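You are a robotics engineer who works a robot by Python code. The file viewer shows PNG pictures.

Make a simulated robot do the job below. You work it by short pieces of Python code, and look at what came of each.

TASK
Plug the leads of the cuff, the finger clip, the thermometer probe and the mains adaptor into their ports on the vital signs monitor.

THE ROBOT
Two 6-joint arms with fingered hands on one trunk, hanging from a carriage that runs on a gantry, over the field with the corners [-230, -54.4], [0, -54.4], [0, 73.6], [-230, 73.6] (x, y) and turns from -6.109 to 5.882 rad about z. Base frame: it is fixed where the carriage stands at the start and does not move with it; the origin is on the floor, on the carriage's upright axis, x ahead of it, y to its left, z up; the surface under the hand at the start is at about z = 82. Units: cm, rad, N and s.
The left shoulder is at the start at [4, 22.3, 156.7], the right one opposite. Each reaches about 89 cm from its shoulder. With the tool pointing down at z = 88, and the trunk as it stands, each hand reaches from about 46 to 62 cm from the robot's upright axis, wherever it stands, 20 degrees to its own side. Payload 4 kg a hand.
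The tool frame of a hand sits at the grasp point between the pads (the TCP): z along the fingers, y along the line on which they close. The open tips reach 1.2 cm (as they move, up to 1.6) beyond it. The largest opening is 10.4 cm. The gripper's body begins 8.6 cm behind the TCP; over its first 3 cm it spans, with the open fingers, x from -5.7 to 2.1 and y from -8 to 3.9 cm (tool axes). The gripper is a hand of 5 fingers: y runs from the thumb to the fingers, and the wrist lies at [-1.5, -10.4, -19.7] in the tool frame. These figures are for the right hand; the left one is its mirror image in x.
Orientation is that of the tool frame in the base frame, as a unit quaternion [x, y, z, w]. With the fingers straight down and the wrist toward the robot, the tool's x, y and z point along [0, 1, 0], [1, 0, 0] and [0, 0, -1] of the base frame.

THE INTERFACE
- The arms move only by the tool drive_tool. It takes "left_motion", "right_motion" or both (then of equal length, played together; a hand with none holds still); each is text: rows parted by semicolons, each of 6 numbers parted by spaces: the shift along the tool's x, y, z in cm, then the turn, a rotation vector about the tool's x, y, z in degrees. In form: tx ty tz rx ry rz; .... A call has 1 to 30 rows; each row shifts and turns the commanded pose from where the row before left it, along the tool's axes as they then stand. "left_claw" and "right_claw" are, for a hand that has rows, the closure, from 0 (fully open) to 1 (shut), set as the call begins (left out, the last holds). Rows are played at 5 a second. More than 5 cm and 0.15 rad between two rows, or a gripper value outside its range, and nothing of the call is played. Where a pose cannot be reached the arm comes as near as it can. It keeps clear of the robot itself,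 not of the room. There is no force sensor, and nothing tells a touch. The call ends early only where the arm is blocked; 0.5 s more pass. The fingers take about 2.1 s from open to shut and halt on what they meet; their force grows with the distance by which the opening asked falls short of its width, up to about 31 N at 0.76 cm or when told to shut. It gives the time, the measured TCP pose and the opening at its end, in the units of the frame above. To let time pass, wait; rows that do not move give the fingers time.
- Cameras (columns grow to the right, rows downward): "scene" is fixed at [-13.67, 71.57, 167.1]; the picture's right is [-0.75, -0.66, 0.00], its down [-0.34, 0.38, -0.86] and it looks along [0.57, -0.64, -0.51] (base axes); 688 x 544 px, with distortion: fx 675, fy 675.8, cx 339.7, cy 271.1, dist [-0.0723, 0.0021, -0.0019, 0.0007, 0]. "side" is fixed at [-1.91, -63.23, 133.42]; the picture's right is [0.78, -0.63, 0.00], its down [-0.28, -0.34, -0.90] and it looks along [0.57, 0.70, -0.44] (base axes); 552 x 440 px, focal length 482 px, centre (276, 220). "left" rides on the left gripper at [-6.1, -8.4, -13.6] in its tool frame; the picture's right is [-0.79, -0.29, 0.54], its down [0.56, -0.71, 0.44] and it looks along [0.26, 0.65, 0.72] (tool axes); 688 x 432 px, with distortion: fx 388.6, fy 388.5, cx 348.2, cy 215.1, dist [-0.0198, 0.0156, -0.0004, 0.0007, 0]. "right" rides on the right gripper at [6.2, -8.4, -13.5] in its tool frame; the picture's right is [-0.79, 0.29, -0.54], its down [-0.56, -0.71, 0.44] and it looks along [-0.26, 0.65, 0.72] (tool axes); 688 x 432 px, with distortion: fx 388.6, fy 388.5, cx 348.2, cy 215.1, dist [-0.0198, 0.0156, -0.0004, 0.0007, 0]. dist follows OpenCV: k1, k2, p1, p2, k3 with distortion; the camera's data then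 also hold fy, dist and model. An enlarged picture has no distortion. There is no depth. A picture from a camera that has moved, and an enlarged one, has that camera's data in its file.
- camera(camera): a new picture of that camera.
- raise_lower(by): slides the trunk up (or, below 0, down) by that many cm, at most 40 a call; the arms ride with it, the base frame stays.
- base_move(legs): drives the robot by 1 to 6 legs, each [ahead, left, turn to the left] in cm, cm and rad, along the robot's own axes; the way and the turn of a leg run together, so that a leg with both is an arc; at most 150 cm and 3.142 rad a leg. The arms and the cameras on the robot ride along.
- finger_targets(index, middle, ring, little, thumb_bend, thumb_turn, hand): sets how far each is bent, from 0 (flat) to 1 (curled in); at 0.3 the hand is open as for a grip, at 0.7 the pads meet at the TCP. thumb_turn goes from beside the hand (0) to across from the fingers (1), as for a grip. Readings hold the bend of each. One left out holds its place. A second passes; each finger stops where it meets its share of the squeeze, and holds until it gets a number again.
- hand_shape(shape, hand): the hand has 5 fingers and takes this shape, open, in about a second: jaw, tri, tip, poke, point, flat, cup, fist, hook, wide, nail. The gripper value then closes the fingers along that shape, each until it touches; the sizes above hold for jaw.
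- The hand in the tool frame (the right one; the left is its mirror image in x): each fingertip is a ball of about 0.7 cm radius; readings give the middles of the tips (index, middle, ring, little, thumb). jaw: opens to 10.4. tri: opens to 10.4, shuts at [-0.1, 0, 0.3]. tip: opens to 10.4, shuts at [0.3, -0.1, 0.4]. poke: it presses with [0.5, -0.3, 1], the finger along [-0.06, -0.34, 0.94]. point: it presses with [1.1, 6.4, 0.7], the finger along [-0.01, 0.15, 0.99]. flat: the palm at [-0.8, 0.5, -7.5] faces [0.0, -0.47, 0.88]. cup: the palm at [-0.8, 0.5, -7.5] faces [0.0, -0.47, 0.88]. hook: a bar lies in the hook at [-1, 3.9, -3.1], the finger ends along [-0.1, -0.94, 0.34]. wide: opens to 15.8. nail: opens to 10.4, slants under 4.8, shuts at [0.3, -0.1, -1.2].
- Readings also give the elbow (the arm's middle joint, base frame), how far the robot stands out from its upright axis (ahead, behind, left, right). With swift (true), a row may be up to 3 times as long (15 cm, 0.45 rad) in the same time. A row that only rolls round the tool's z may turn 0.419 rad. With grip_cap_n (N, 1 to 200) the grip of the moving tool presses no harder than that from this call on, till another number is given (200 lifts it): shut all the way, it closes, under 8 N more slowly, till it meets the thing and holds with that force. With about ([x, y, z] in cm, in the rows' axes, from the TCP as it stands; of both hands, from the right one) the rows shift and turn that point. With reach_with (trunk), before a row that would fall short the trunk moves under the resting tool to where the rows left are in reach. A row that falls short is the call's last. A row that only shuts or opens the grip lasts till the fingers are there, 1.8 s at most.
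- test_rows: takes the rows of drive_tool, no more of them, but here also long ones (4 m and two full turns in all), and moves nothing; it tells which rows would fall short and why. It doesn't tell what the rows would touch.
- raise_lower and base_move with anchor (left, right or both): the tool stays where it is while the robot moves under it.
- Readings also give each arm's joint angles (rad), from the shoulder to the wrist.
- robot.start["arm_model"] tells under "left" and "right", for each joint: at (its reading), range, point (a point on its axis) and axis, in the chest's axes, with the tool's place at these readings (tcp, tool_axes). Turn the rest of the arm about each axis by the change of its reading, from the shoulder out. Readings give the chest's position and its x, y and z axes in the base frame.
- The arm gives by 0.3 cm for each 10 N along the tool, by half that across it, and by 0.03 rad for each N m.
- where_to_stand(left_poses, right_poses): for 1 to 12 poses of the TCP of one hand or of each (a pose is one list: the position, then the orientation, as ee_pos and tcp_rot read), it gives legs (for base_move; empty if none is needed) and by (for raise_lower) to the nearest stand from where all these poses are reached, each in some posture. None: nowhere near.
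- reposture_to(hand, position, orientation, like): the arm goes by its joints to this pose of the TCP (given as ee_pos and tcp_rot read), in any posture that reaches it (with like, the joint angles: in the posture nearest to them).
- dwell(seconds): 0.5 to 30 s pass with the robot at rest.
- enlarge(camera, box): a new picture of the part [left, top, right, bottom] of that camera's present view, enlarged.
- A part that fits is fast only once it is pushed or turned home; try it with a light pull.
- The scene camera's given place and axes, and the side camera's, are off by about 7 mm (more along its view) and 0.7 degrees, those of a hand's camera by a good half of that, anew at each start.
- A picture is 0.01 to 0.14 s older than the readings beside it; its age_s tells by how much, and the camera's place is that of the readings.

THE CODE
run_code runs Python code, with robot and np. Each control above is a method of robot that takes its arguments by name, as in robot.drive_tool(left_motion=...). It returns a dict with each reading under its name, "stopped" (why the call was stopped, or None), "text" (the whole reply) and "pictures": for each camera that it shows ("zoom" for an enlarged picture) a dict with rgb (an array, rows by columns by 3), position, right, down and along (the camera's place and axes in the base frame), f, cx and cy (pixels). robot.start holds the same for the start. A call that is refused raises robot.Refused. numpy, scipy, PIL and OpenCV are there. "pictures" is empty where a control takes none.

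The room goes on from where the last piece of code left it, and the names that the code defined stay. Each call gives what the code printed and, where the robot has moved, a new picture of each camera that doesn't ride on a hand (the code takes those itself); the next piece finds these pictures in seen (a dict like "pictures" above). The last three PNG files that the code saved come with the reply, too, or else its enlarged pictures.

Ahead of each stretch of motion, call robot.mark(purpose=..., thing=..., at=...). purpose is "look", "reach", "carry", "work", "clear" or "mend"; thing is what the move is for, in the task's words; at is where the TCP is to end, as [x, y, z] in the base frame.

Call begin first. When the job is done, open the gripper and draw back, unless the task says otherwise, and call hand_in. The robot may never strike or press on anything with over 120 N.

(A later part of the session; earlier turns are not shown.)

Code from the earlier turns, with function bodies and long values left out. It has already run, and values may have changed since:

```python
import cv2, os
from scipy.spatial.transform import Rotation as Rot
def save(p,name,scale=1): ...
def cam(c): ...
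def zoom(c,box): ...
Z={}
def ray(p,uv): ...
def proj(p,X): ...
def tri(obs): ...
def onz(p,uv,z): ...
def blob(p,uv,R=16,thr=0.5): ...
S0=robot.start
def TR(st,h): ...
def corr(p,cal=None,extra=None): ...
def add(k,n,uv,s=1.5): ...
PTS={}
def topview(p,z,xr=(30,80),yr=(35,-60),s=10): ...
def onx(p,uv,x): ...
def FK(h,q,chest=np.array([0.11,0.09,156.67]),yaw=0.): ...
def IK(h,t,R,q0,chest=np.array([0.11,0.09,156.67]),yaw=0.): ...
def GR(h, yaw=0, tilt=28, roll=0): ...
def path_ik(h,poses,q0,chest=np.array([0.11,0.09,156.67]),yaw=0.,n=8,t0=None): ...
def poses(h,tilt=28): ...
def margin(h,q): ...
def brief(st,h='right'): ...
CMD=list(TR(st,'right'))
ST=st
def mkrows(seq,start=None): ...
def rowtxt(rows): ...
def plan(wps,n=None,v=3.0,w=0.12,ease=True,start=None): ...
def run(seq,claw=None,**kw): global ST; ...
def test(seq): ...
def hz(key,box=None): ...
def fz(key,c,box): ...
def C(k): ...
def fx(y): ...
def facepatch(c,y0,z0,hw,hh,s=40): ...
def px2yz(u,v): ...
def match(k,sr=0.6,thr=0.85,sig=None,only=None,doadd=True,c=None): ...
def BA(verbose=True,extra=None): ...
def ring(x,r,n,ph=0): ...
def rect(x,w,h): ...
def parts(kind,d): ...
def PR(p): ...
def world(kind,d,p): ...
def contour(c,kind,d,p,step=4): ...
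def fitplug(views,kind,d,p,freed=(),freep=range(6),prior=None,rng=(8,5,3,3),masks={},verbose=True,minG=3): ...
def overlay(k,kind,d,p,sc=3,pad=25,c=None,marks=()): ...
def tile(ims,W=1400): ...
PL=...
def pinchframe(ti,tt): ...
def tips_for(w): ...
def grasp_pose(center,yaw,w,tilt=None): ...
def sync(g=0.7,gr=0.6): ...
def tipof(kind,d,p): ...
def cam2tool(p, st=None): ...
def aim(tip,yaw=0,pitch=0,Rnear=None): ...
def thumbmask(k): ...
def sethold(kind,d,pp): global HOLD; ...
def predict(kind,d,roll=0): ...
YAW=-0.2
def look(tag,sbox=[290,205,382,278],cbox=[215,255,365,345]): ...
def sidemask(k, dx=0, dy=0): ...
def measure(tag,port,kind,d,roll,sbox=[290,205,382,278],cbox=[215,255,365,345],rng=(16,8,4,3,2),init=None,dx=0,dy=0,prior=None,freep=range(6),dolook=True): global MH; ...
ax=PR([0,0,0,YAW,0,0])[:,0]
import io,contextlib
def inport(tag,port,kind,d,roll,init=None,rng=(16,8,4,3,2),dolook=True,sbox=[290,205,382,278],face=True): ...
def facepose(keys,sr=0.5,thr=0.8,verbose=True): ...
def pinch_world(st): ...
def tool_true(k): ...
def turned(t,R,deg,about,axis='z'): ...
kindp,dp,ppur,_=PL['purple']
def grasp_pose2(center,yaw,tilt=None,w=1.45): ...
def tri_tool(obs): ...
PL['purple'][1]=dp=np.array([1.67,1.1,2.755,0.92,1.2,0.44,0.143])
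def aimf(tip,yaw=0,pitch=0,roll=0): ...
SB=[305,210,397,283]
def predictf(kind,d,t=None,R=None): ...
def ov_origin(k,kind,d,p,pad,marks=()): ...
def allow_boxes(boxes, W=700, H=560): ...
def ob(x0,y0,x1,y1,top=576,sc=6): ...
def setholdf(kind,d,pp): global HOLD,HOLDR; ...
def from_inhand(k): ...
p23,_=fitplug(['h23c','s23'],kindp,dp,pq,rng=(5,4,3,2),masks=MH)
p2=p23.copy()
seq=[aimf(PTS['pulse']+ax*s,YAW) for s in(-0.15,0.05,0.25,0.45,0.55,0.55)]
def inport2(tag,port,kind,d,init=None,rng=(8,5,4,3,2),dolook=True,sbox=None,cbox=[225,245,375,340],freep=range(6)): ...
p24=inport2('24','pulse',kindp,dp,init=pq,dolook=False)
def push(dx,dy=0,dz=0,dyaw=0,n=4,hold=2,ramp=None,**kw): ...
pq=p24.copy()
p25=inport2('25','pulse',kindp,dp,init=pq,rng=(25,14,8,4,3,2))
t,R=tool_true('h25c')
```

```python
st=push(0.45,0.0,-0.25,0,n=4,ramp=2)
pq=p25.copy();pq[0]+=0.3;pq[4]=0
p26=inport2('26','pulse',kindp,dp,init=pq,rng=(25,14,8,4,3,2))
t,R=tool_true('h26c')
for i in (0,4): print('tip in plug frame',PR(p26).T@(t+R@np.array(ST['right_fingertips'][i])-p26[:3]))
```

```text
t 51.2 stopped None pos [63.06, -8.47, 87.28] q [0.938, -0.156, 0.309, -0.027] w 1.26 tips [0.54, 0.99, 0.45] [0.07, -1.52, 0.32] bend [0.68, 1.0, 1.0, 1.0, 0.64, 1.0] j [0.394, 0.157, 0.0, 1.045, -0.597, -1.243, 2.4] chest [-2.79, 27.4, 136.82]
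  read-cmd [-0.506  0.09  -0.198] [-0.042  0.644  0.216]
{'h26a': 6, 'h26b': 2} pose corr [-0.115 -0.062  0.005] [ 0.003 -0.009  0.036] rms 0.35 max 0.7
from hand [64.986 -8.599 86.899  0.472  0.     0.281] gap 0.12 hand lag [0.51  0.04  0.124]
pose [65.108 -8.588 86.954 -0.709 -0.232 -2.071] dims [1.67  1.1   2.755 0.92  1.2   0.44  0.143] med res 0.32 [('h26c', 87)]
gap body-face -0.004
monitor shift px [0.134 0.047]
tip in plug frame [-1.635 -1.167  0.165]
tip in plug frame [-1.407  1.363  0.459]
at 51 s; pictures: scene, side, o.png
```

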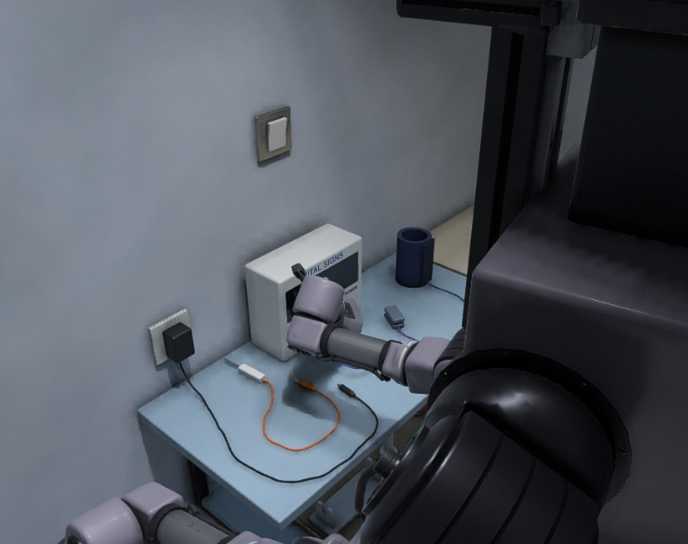

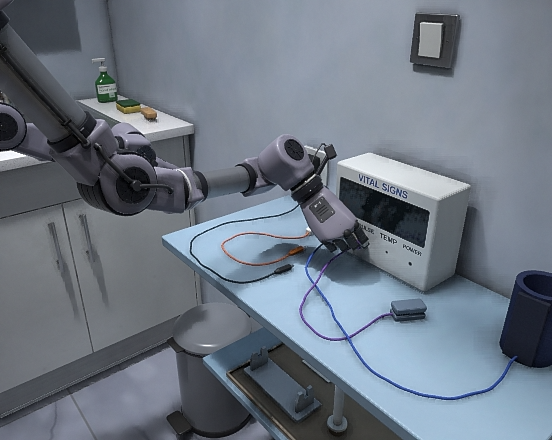

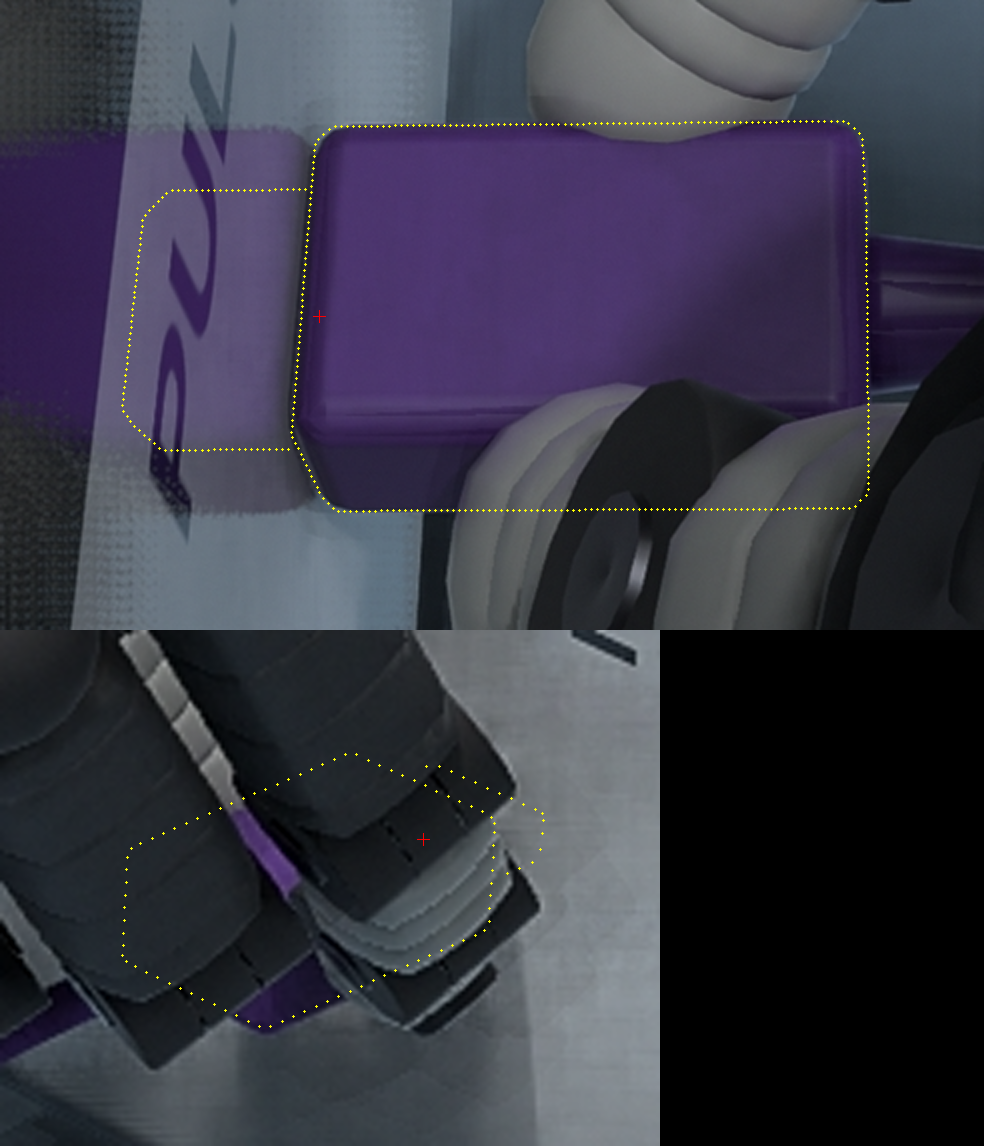

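```python
t1,R1=CMD[0].copy(),CMD[1].copy()
seq=[(t1+ax*s+[0,0,z],R1) for s,z in((0.15,0.05),(0.15,0.05),(0.15,0.05),(-0.15,0),(-0.45,-0.05),(-0.72,-0.1),(-0.72,-0.1))]
robot.mark(purpose='work',thing="the finger clip's plug",at=seq[-1][0].round(1).tolist())
st=run(seq)
p27=inport2('27','pulse',kindp,dp,init=p26,rng=(20,10,6,4,3,2))
fz('s27t','side',[185,205,365,348]);fz('c27t','scene',[215,330,400,476])
save(np.vstack([topview(Z['s27t'],82.3,(36,76),(28,-25),16),topview(Z['c27t'],82.3,(36,76),(28,-25),16)]),'top.png')
```

```text
t 52.9 stopped None pos [62.77, -8.5, 87.33] q [0.937, -0.155, 0.312, -0.027] w 1.27 tips [0.6, 1.07, 0.44] [0.15, -1.5, 0.25] bend [0.68, 1.0, 1.0, 1.0, 0.64, 1.0] j [0.377, 0.157, 0.0, 1.068, -0.597, -1.244, 2.4] chest [-2.81, 27.32, 136.72]
  read-cmd [-0.076  0.057 -0.048] [-0.129  0.283  0.295]
{'h27a': 6, 'h27b': 2} pose corr [-0.126  0.014 -0.205] [-0.068  0.07   0.136] rms 0.38 max 0.75
from hand [65.108 -8.588 86.954 -0.709 -0.232 -2.071] gap -0.00 hand lag [-0.044  0.016  0.014]
pose [65.114 -8.597 86.958 -1.266 -0.023 -1.647] dims [1.67  1.1   2.755 0.92  1.2   0.44  0.143] med res 0.45 [('h27c', 87)]
gap body-face -0.010
monitor shift px [0.141 0.048]
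at 53 s; pictures: scene, side, o.png, top.png
```

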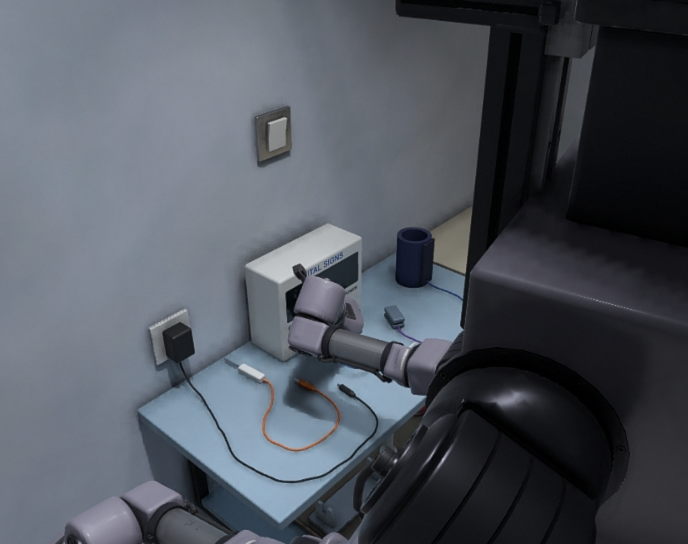

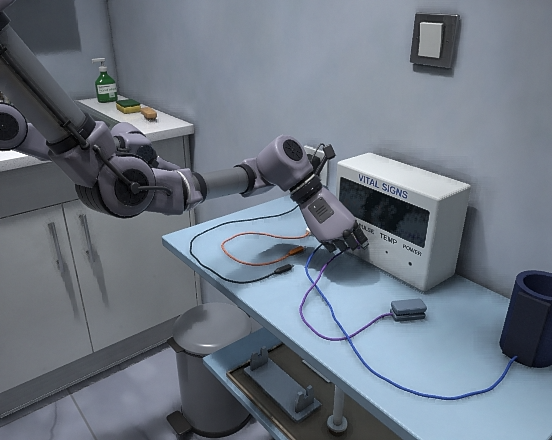

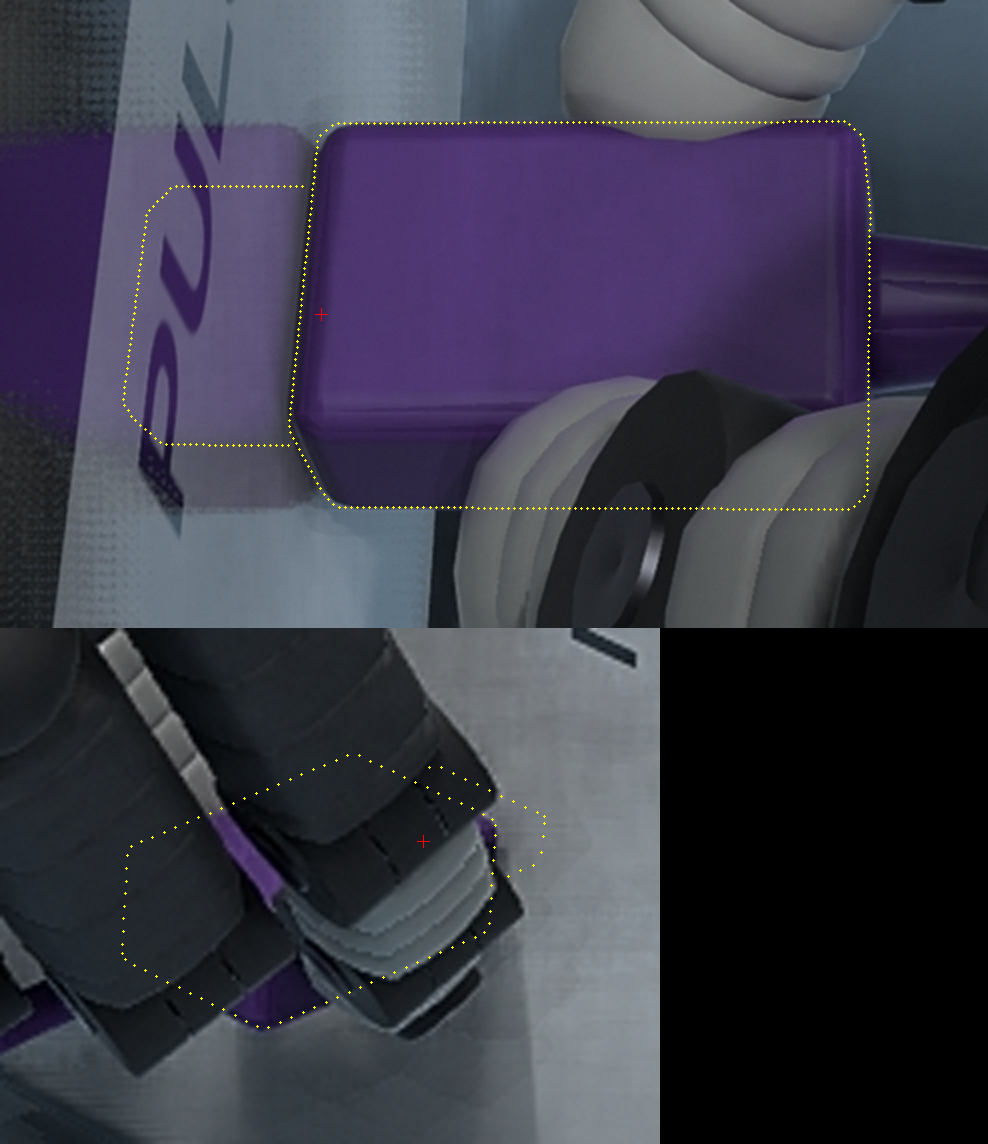

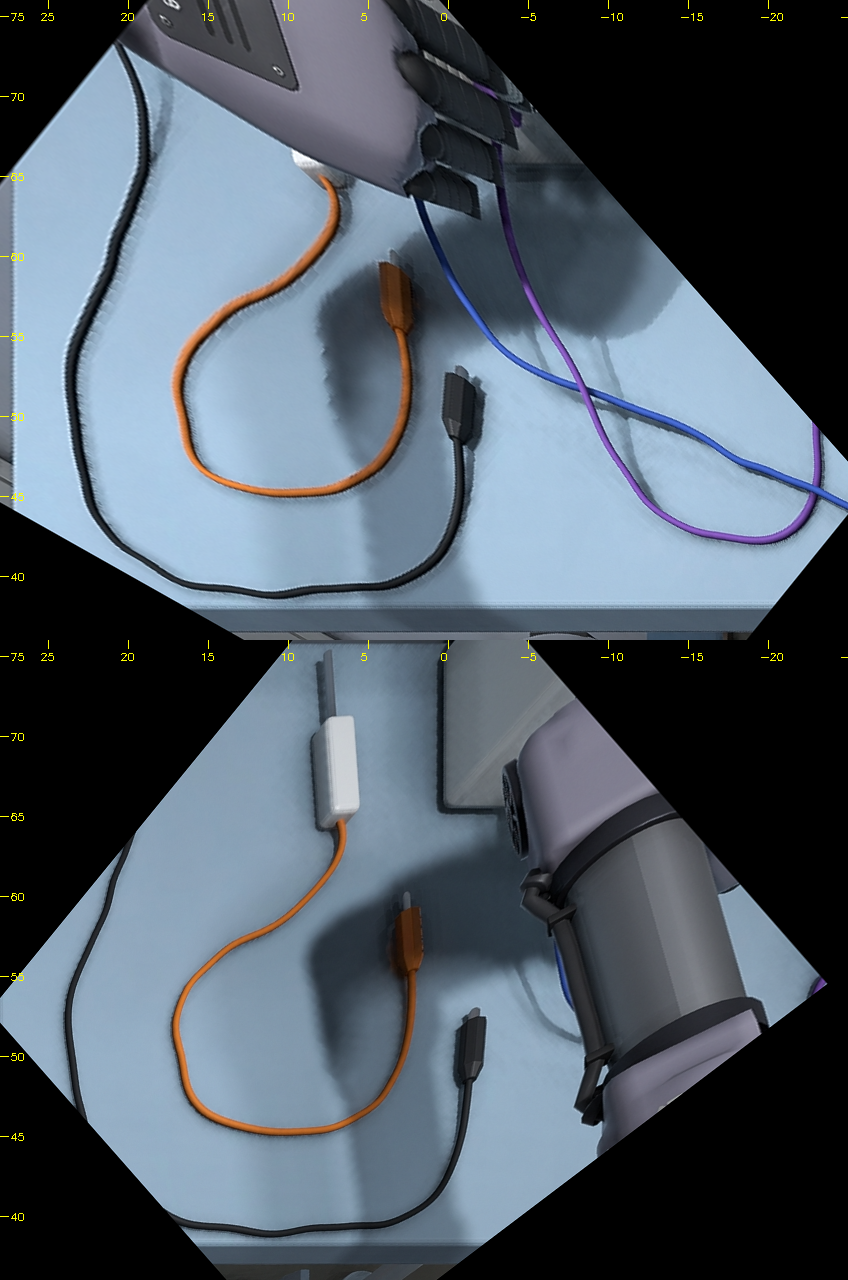

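```python
do=np.array([1.11,2.8,0.85,0.5,1.38,0.35,0.12]);po=np.array([58.6,2.82,82.63,4,0,0.])
po,do=fitplug(['s_p1','c_p1','l_b'],'round',do,po,freed=[0,1,2,4,5],freep=[0,1,2,3,5],rng=(3,2,2))
dk=np.array([1.2,2.8,0.85,0.55,0.92,0.55,0.16]);pk=np.array([51.85,-1.27,82.66,-4.6,0,0.])
pk,dk=fitplug(['s_p1','c_p1','h4'],'round',dk,pk,freed=[0,1,2,4],freep=[0,1,2,3,5],rng=(2,2,2))
save(tile([overlay(k,'round',do,po,sc=4 if k[0]!='l' else 2.5,pad=12) for k in('s_p1','c_p1','l_b')]+[overlay(k,'round',dk,pk,sc=4,pad=12) for k in('s_p1','c_p1')]),'o.png')
```

```text
pose [58.563  2.838 82.664  4.128  0.    -3.988] dims [1.146 2.828 0.795 0.5   1.348 0.338 0.12 ] med res 0.48 [('s_p1', 67), ('c_p1', 81), ('l_b', 108)]
pose [51.752 -1.253 82.667 -4.445  0.    -1.555] dims [1.167 2.814 0.842 0.55  0.902 0.55  0.16 ] med res 0.22 [('s_p1', 76), ('c_p1', 61), ('h4', 54)]
at 53 s; pictures: o.png
```

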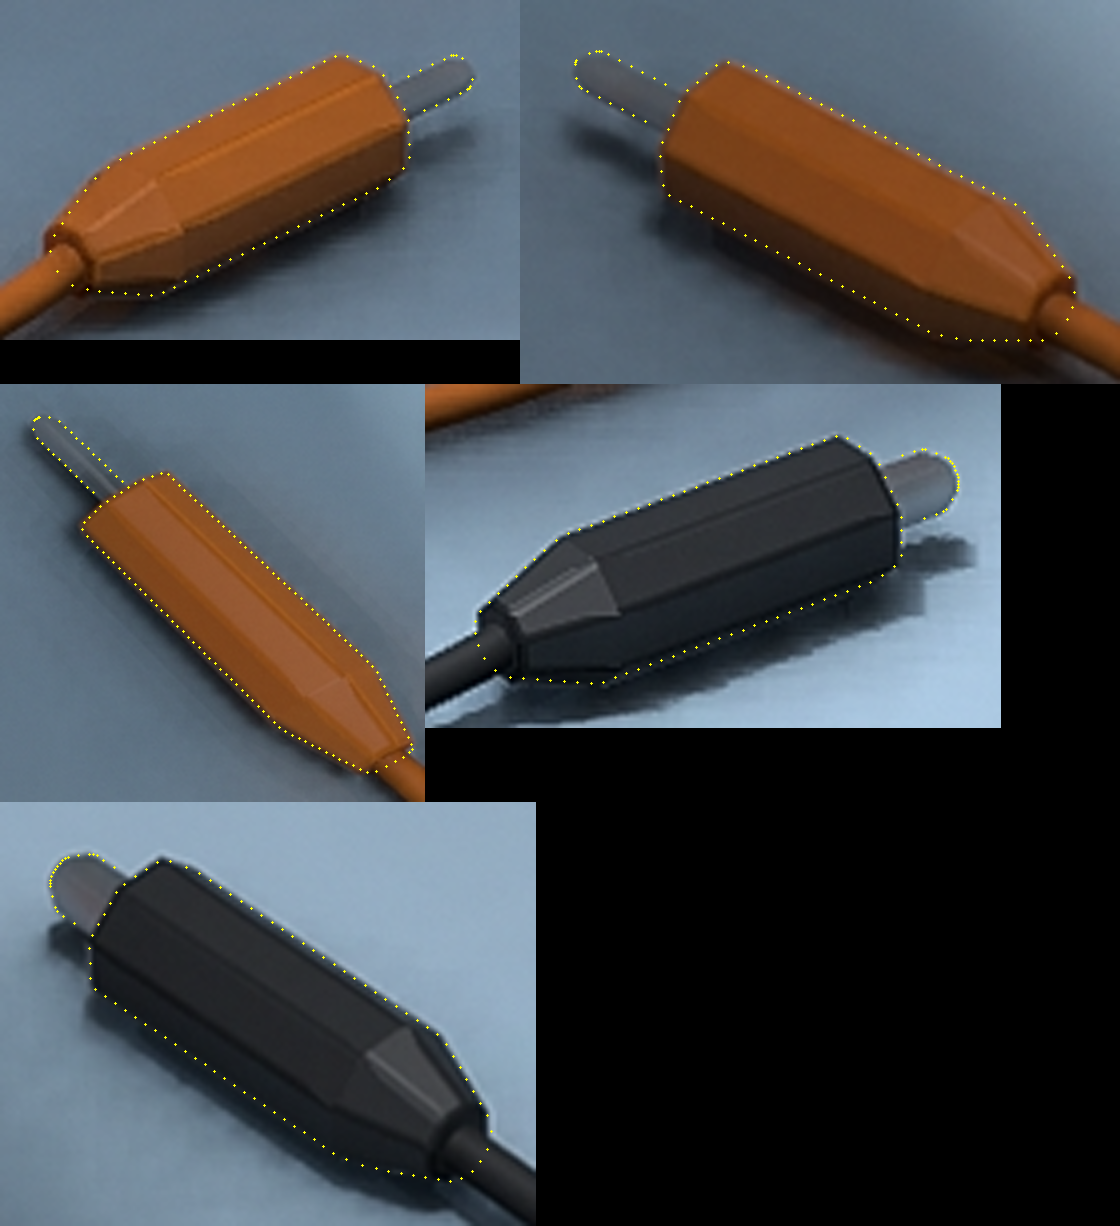

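```python
PL['orange'][1:3]=[do,po];PL['black'][1:3]=[dk,pk]
OFF=np.array([0.03,0.03,-0.1])
ctr=po[:3]+PR(po)@[-1.9,0,0];ctr[2]=82.88
tg,Rg=grasp_pose2(ctr,po[3],w=1.1);print(ctr,tg)
t1,R1=CMD[0].copy(),CMD[1].copy()
open_rows=[(t1+[0.05,0,0],R1)]*2;start=open_rows[-1]
w1=(t1+[-1.8,0,3.2],R1)
seq1=open_rows+plan([w1],n=3,start=start)
seq2=plan([(np.array([58.3,-2.5,91.0]),Rot.from_rotvec(0.6*Rot.from_matrix(Rg@R1.T).as_rotvec()).as_matrix()@R1),(tg+[0.2,-0.5,6.5],Rg),(tg+[0,0,2.8],Rg),(tg,Rg)],v=2.2,start=w1)
test(seq1+seq2)
robot.mark(purpose='clear',thing="the finger clip's plug",at=w1[0].round(1).tolist())
st=run(seq1,claw=0.75)
robot.mark(purpose='reach',thing="the thermometer probe's plug",at=tg.round(1).tolist())
st=run(seq2)
print(*pinch_world(st))
hz('h28');hz('h28c',[215,235,395,355]);fz('s28','side',[250,205,342,278]);fz('s28p','side',[310,205,402,278])
save(Z['h28'],'r.png',1.2);save(tile([overlay('h28c','round',do,po,sc=1.5,pad=130),Z['s28']['rgb'],Z['s28p']['rgb']]),'o.png')
```

```text
[56.668  2.702 82.88 ] [56.192  2.488 83.056]
every row is in reach
right fingertips at the last pose, as now bent (base frame): [[56.7, 1.3, 82.8], [52.0, 2.9, 87.1], [50.2, 3.5, 86.8], [48.7, 4.0, 86.2], [56.7, 3.9, 83.0]]
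t 55.2 stopped None pos [61.14, -8.43, 90.24] q [0.937, -0.156, 0.312, -0.028] w 2.71 tips [0.71, 1.91, 0.39] [0.05, -2.12, 0.32] bend [0.61, 0.93, 0.95, 0.96, 0.59, 1.0] j [0.316, 0.164, 0.0, 1.258, -0.567, -1.358, 2.332] chest [-2.81, 27.34, 136.72]
  read-cmd [ 0.094  0.127 -0.338] [0.014 0.268 0.224]
t 57.7 stopped None pos [56.1, 2.62, 83.02] q [0.947, -0.087, 0.308, -0.029] w 2.71 tips [0.71, 1.91, 0.39] [0.05, -2.12, 0.32] bend [0.61, 0.93, 0.95, 0.96, 0.59, 1.0] j [0.182, -0.068, 0.0, 1.203, -0.86, -1.192, 2.419] chest [-2.81, 27.33, 136.73]
  read-cmd [-0.092  0.132 -0.036] [0.173 0.044 0.277]
[56.613  0.613 82.908] [56.639  4.696 83.02 ]
at 58 s; pictures: scene, side, r.png, o.png
```

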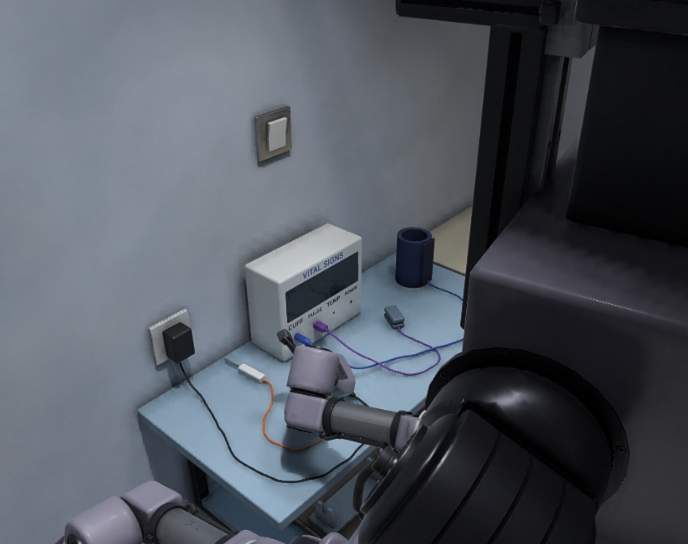

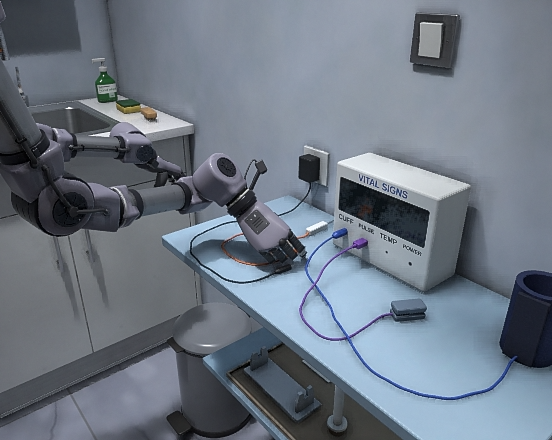

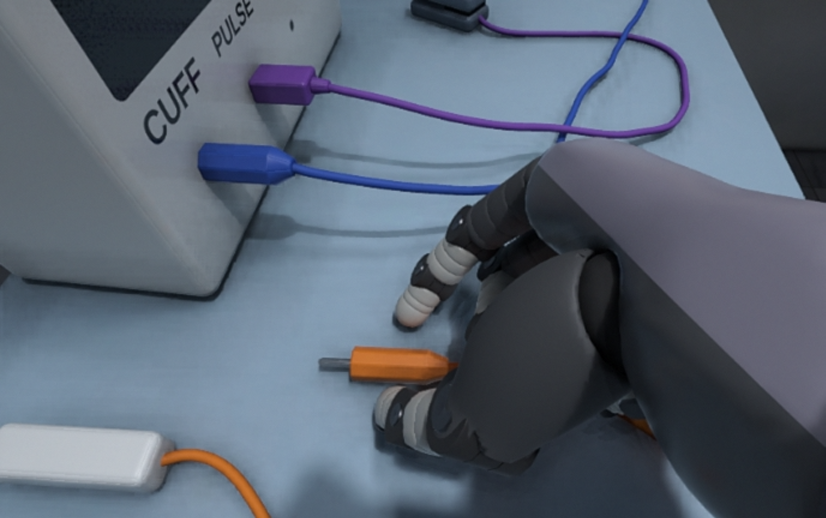

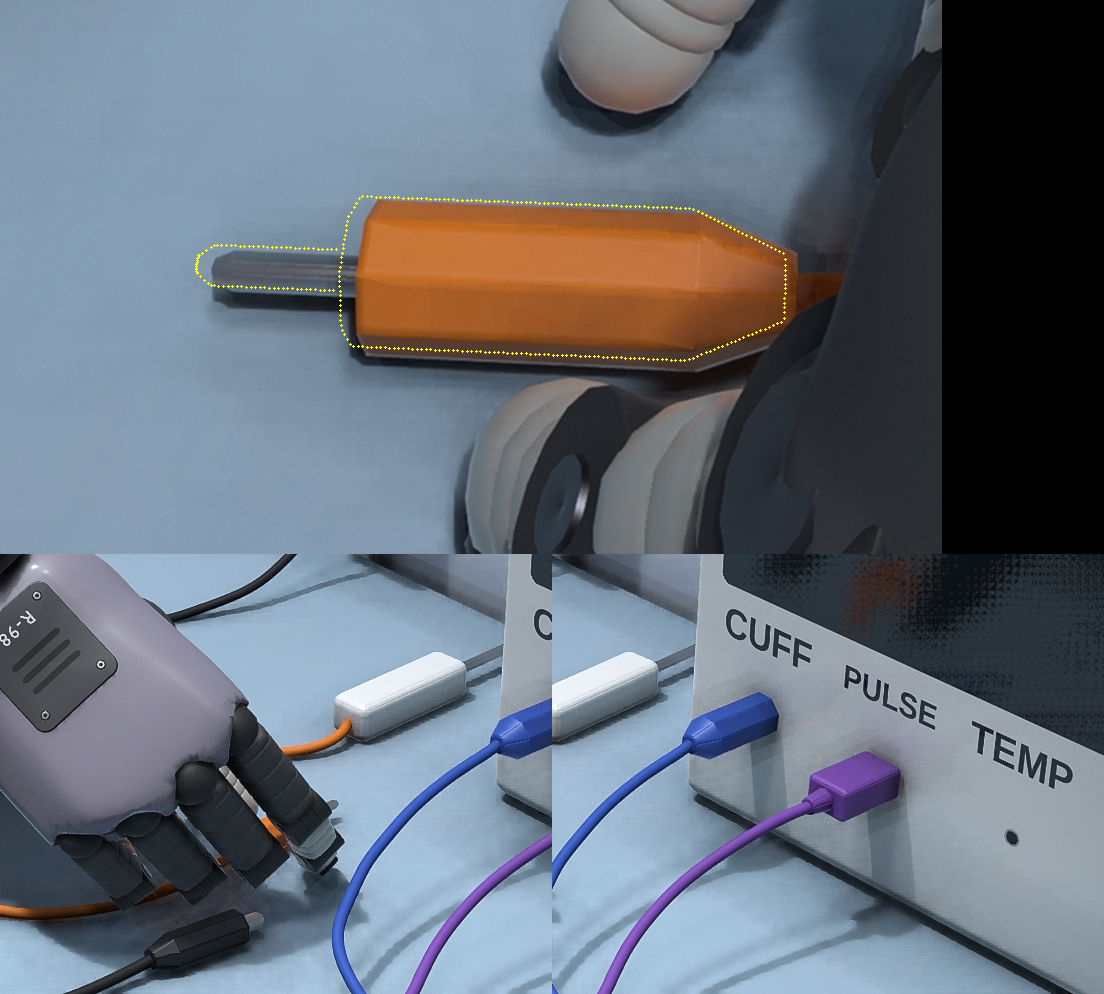

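```python
with contextlib.redirect_stdout(io.StringIO()) as f:
    hz('h28a',[0,0,344,216]);ms=facepose(['h28a'])
print({k:len(v) for k,v in ms.items()},f.getvalue().strip().split('\n')[-1])
pq=po.copy();pq[:2]+=[-0.05,0.03]
ph,dh=fitplug(['h28c'],'round',do,pq,freed=range(7),freep=[0,1,3,5],rng=(12,8,4,3,2))
t,R=tool_true('h28c')
for i in (0,4): print('tip in plug frame',PR(np.r_[ph[:5],0]).T@(t+R@np.array(ST['right_fingertips'][i])-ph[:3]))
o1=overlay('h28c','round',dh,ph,sc=2,pad=30);do=dh
t2=CMD[0]+[0,0,-0.15];R1=CMD[1].copy()
st=run([(t2,R1)]*5,claw=1.0,grip_cap_n=12)
print(*pinch_world(st))
hz('h29a',[0,0,344,216]);hz('h29c',[225,245,375,340]);fz('s29','side',[250,205,342,278])
with contextlib.redirect_stdout(io.StringIO()) as f: ms=facepose(['h29a'])
ph2,_=fitplug(['h29c'],'round',do,ph,freep=[0,1,3,5],rng=(20,12,8,4,3,2),masks={'h29c':thumbmask('h29c')})
t,R=tool_true('h29c')
for i in (0,4): print('tip in plug frame',PR(np.r_[ph2[:5],0]).T@(t+R@np.array(ST['right_fingertips'][i])-ph2[:3]))
save(tile([o1,overlay('h29c','round',do,ph2,sc=2,pad=80)]),'o.png')
```

```text
{'h28a': 5} pose corr [-0.084 -0.062 -0.083] [-0.076 -0.058  0.004] rms 0.38 max 0.87
pose [58.531  2.874 82.664  3.796  0.    -0.519] dims [1.197 2.799 0.786 0.648 1.368 0.344 0.133] med res 0.07 [('h28c', 234)]
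tip in plug frame [-2.012 -2.273  0.363]
tip in plug frame [-1.714  1.799  0.472]
t 59.2 stopped None pos [56.29, 2.53, 83.09] q [0.946, -0.086, 0.31, -0.031] w 0.73 tips [0.54, 0.7, 0.42] [0.0, -1.26, 0.31] bend [0.7, 0.95, 0.97, 0.98, 0.66, 1.0] j [0.182, -0.066, 0.0, 1.203, -0.857, -1.189, 2.419] chest [-2.77, 27.34, 136.72]
  read-cmd [0.098 0.042 0.184] [ 0.337 -0.232  0.44 ]
[56.866  1.746 82.987] [56.655  3.771 82.981]
pose [58.489  2.805 82.664  5.855  0.    15.901] dims [1.197 2.799 0.786 0.648 1.368 0.344 0.133] med res 0.40 [('h29c', 197)]
tip in plug frame [-1.713 -0.951  0.418]
tip in plug frame [-1.714  1.085  0.412]
at 59 s; pictures: scene, side, o.png
```

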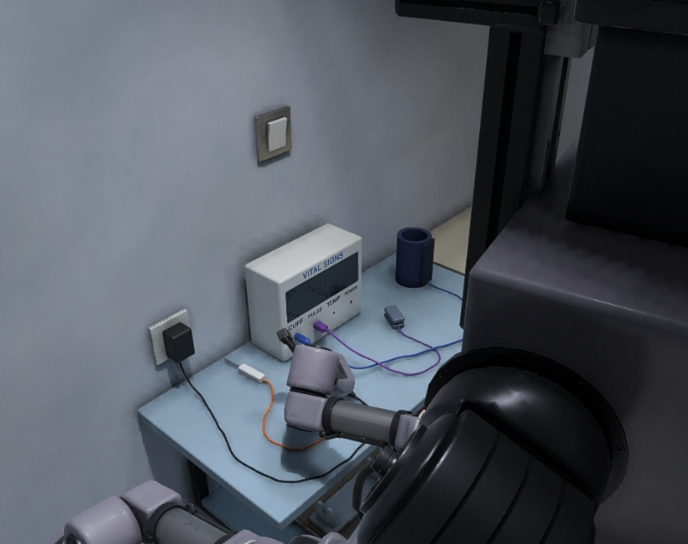

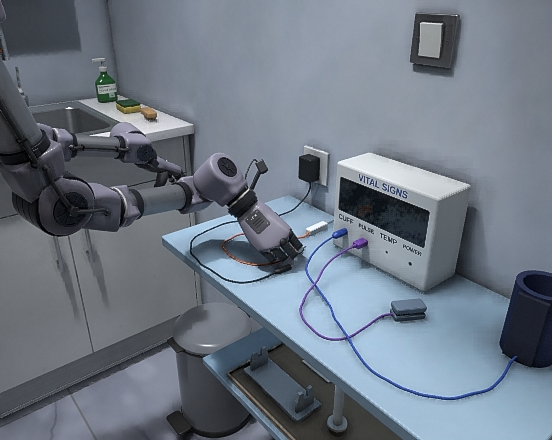

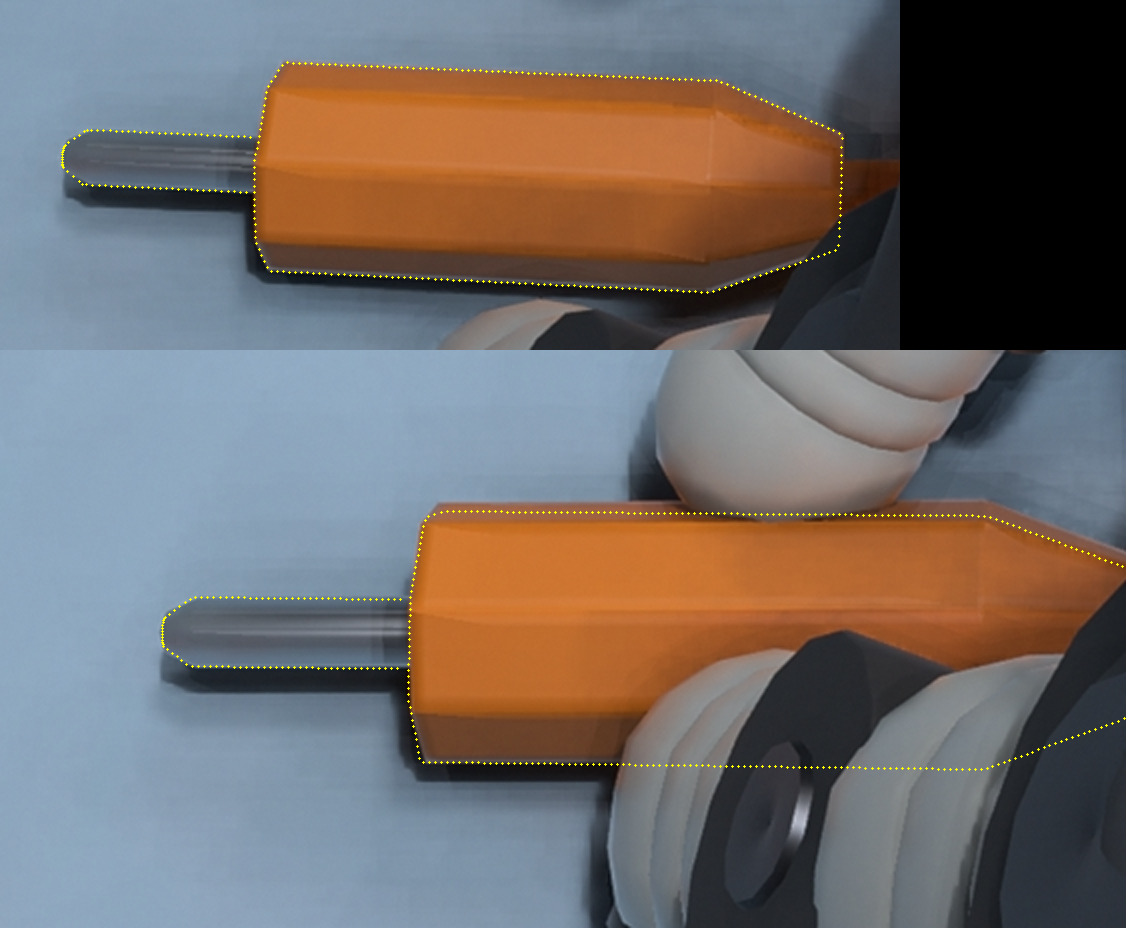

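```python
ph2[5]=4
ph2,_=fitplug(['h29c'],'round',do,ph2,freep=[0,1,3],rng=(4,3,2),masks={'h29c':thumbmask('h29c')})
t,R=tool_true('h29c');kind='round'
HOLD=(R.T@(tipof(kind,do,ph2)-t),R.T@PR(ph2)[:,0]);HOLDR=R.T@PR(ph2);INH=(R.T@(ph2[:3]-t),R.T@PR(ph2))
tip0=CMD[0]+CMD[1]@HOLD[0]
wps=[aim(tip0+[0,0,2.0],5),aim([60.8,2.0,89.0],3)]
robot.mark(purpose='carry',thing="the thermometer probe's plug",at=aim(PTS['temp']+[-1,0,0],YAW)[0].round(1).tolist())
st=run(plan(wps,n=5))
hz('h30c',[225,245,375,340])
save(tile([Z['h29c']['rgb'],Z['h30c']['rgb']]),'o.png')
```

```text
pose [58.493  2.793 82.664  6.701  0.     4.   ] dims [1.197 2.799 0.786 0.648 1.368 0.344 0.133] med res 0.26 [('h29c', 209)]
t 60.7 stopped None pos [57.09, 1.72, 89.44] q [0.944, -0.113, 0.31, -0.019] w 0.0 tips [0.62, 0.5, 0.52] [0.03, -0.8, 0.28] bend [0.68, 0.93, 0.95, 0.96, 0.69, 1.0] j [0.222, -0.07, 0.0, 1.361, -0.826, -1.365, 2.309] chest [-2.81, 27.34, 136.72]
  read-cmd [-0.141 -0.03  -0.081] [-0.013  0.138  0.421]
at 61 s; pictures: scene, side, o.png
```

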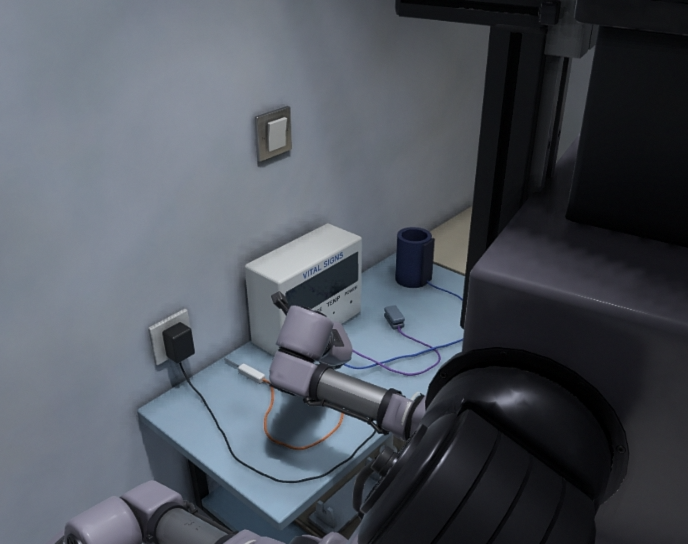

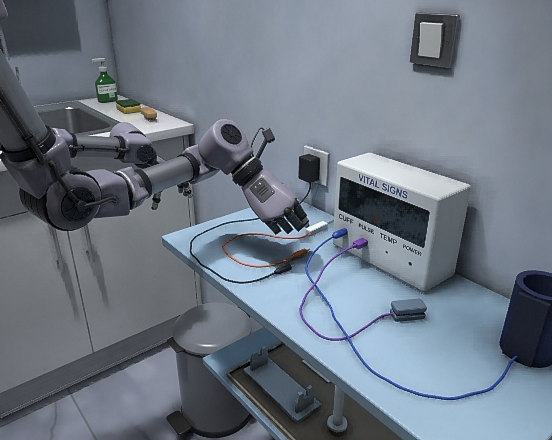

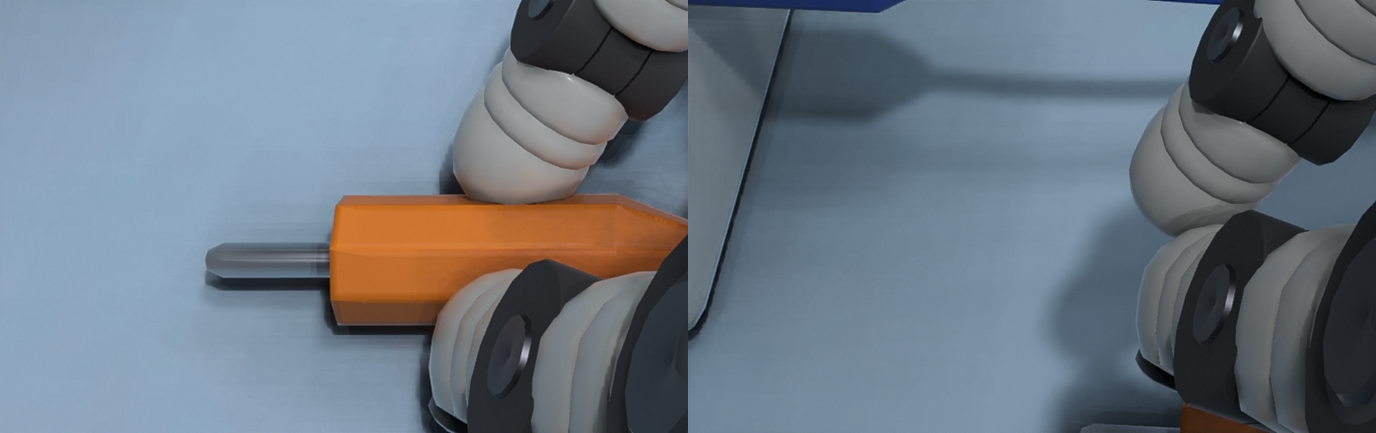

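```python
robot.mark(purpose='mend',thing="the thermometer probe's plug",at=[56.5,2.6,83.0])
st=robot.hand_shape(shape='nail',hand='right');ST=st;brief(st);print(st['right_fingertips'])
fz('s31','side',[250,215,342,288]);hz('h31');fz('c31','scene',[270,340,385,431])
save(Z['h31'],'r.png',1.3);save(tile([overlay('s31','round',do,po,sc=3,pad=60),Z['c31']['rgb']]),'o.png')
```

```text
t 61.6 stopped None pos [57.06, 1.74, 89.39] q [0.944, -0.112, 0.31, -0.018] w 10.07 tips [0.97, 5.36, 0.52] [-0.07, -5.81, 0.2] bend [0.33, 0.93, 0.95, 0.96, 0.31, 0.98] j [0.22, -0.07, 0.0, 1.36, -0.827, -1.365, 2.309] chest [-2.81, 27.33, 136.72]
[[0.97, 5.36, 0.52], [-1.02, -0.28, -4.69], [-2.6, -0.72, -5.48], [-4.2, -1.0, -6.18], [-0.07, -5.81, 0.2]]
at 62 s; pictures: scene, side, r.png, o.png
```

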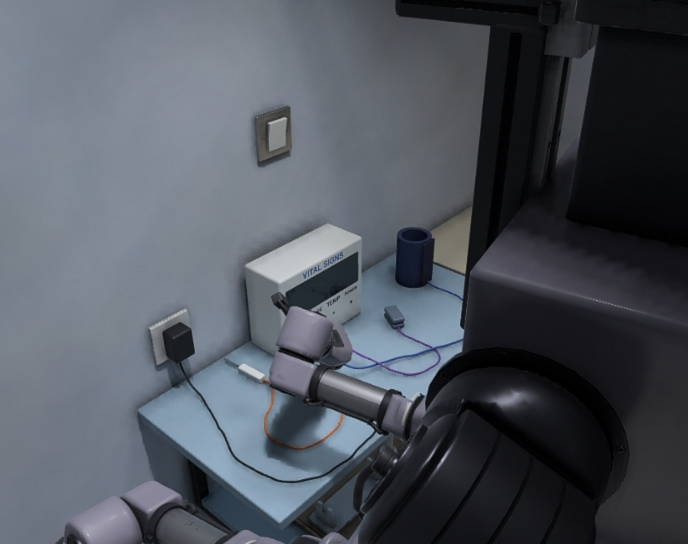

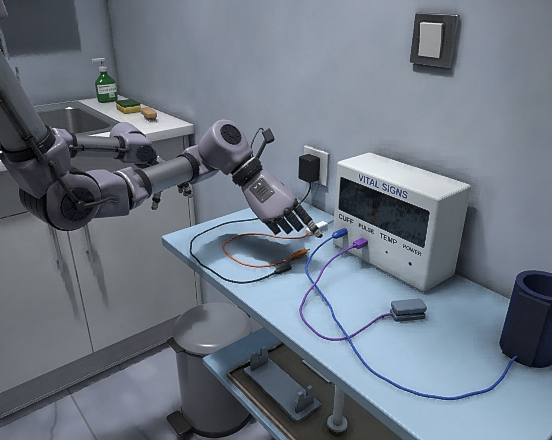

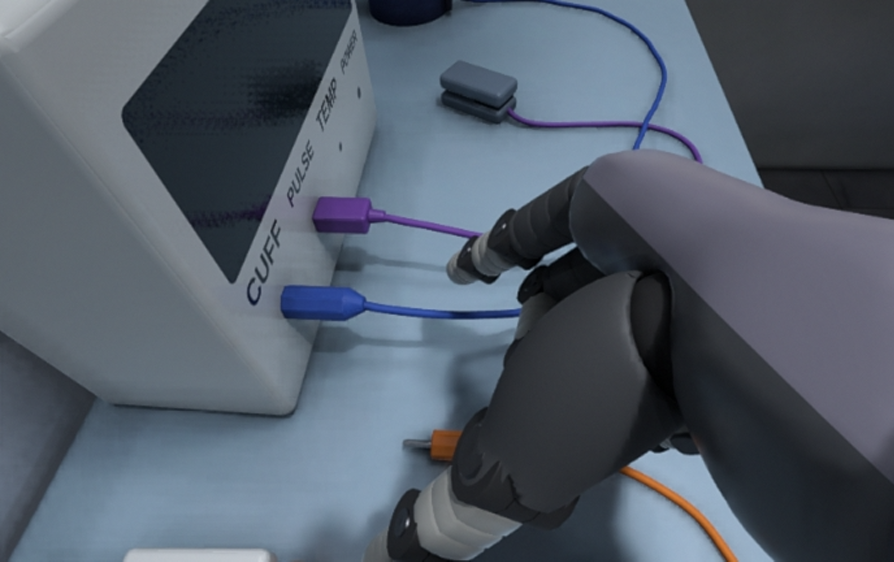

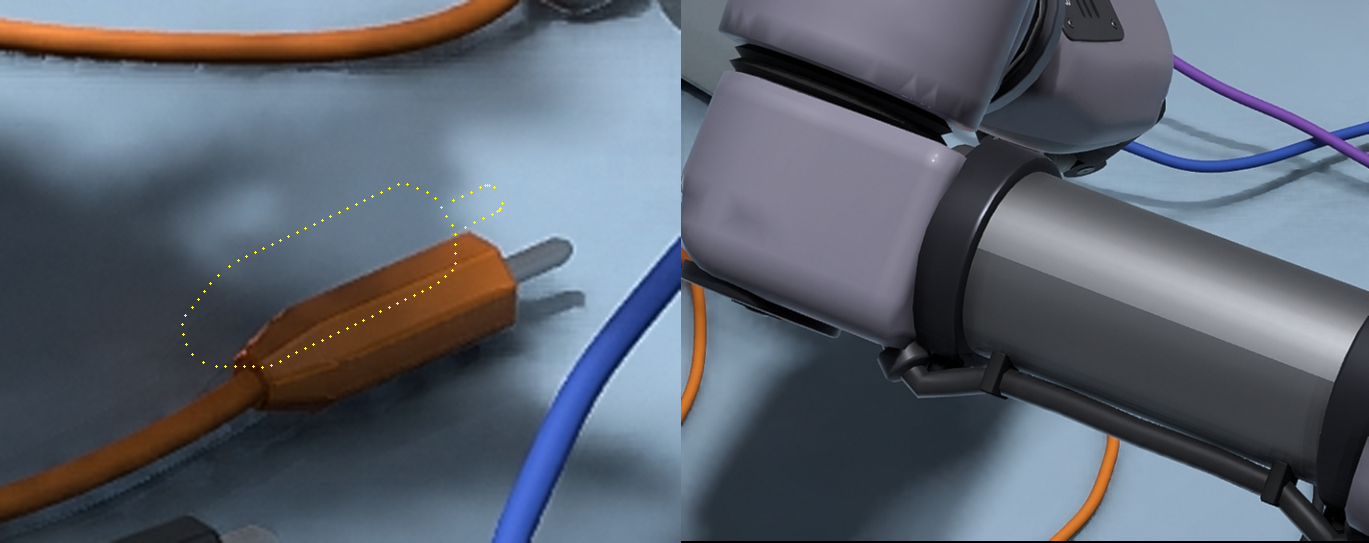

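```python
hz('h31a',[60,60,400,400]);hz('h31c',[270,300,400,382])
with contextlib.redirect_stdout(io.StringIO()) as f: ms=facepose(['h31a'])
print({k:len(v) for k,v in ms.items()},f.getvalue().strip().split('\n')[-1])
pq=po.copy();pq[:2]+=[0.1,-1.2];pq[3]=0
X=onz(C('h31'),(431/1.3,446/1.3),82.66);pq[:2]=X[:2];print(X)
kx=proj(C('h31c'),X+[-1.0,0,0])[0]
po2,_=fitplug(['s31','h31c'],'round',do,pq,freep=[0,1,3,5],rng=(8,5,3,2),masks={'h31c':[[(kx,-50),(800,-50),(800,500),(kx,500)]]})
save(tile([overlay('s31','round',do,po2,sc=3,pad=30),overlay('h31c','round',do,po2,sc=2,pad=30)]),'o.png')
Z['c_rh2']['cam']='scene'
def on_tool_x(k,uv,s_,x):
    o,dd=ray(C(k),uv);t,R=TR(s_,'right');o=R.T@(o-t);dd=R.T@dd;return o+dd*(x-o[0])/dd[0]
print('mid PIP',on_tool_x('c_rh2',(211,337),S0,-0.25),'mid DIP',on_tool_x('c_rh2',(278,362),S0,-0.3))
save(tile([cv2.resize(Z['s_rh2']['rgb'][60:300,180:460],None,fx=2.5,fy=2.5),cv2.resize(Z['s29']['rgb'][200:420,30:370],None,fx=2,fy=2),cv2.resize(Z['s20']['rgb'][170:400,20:380],None,fx=2,fy=2)]),'o2.png')
```

```text
{'h31a': 7} pose corr [-0.073 -0.059 -0.075] [ 0.038 -0.032  0.044] rms 0.2 max 0.62
[58.414  1.621 82.66 ]
pose [58.352  1.531 82.664  0.548  0.     6.476] dims [1.197 2.799 0.786 0.648 1.368 0.344 0.133] med res 0.16 [('s31', 69), ('h31c', 137)]
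mid PIP [-0.25   3.439 -2.954] mid DIP [-0.3    0.577 -2.682]
at 62 s; pictures: o.png, o2.png
```

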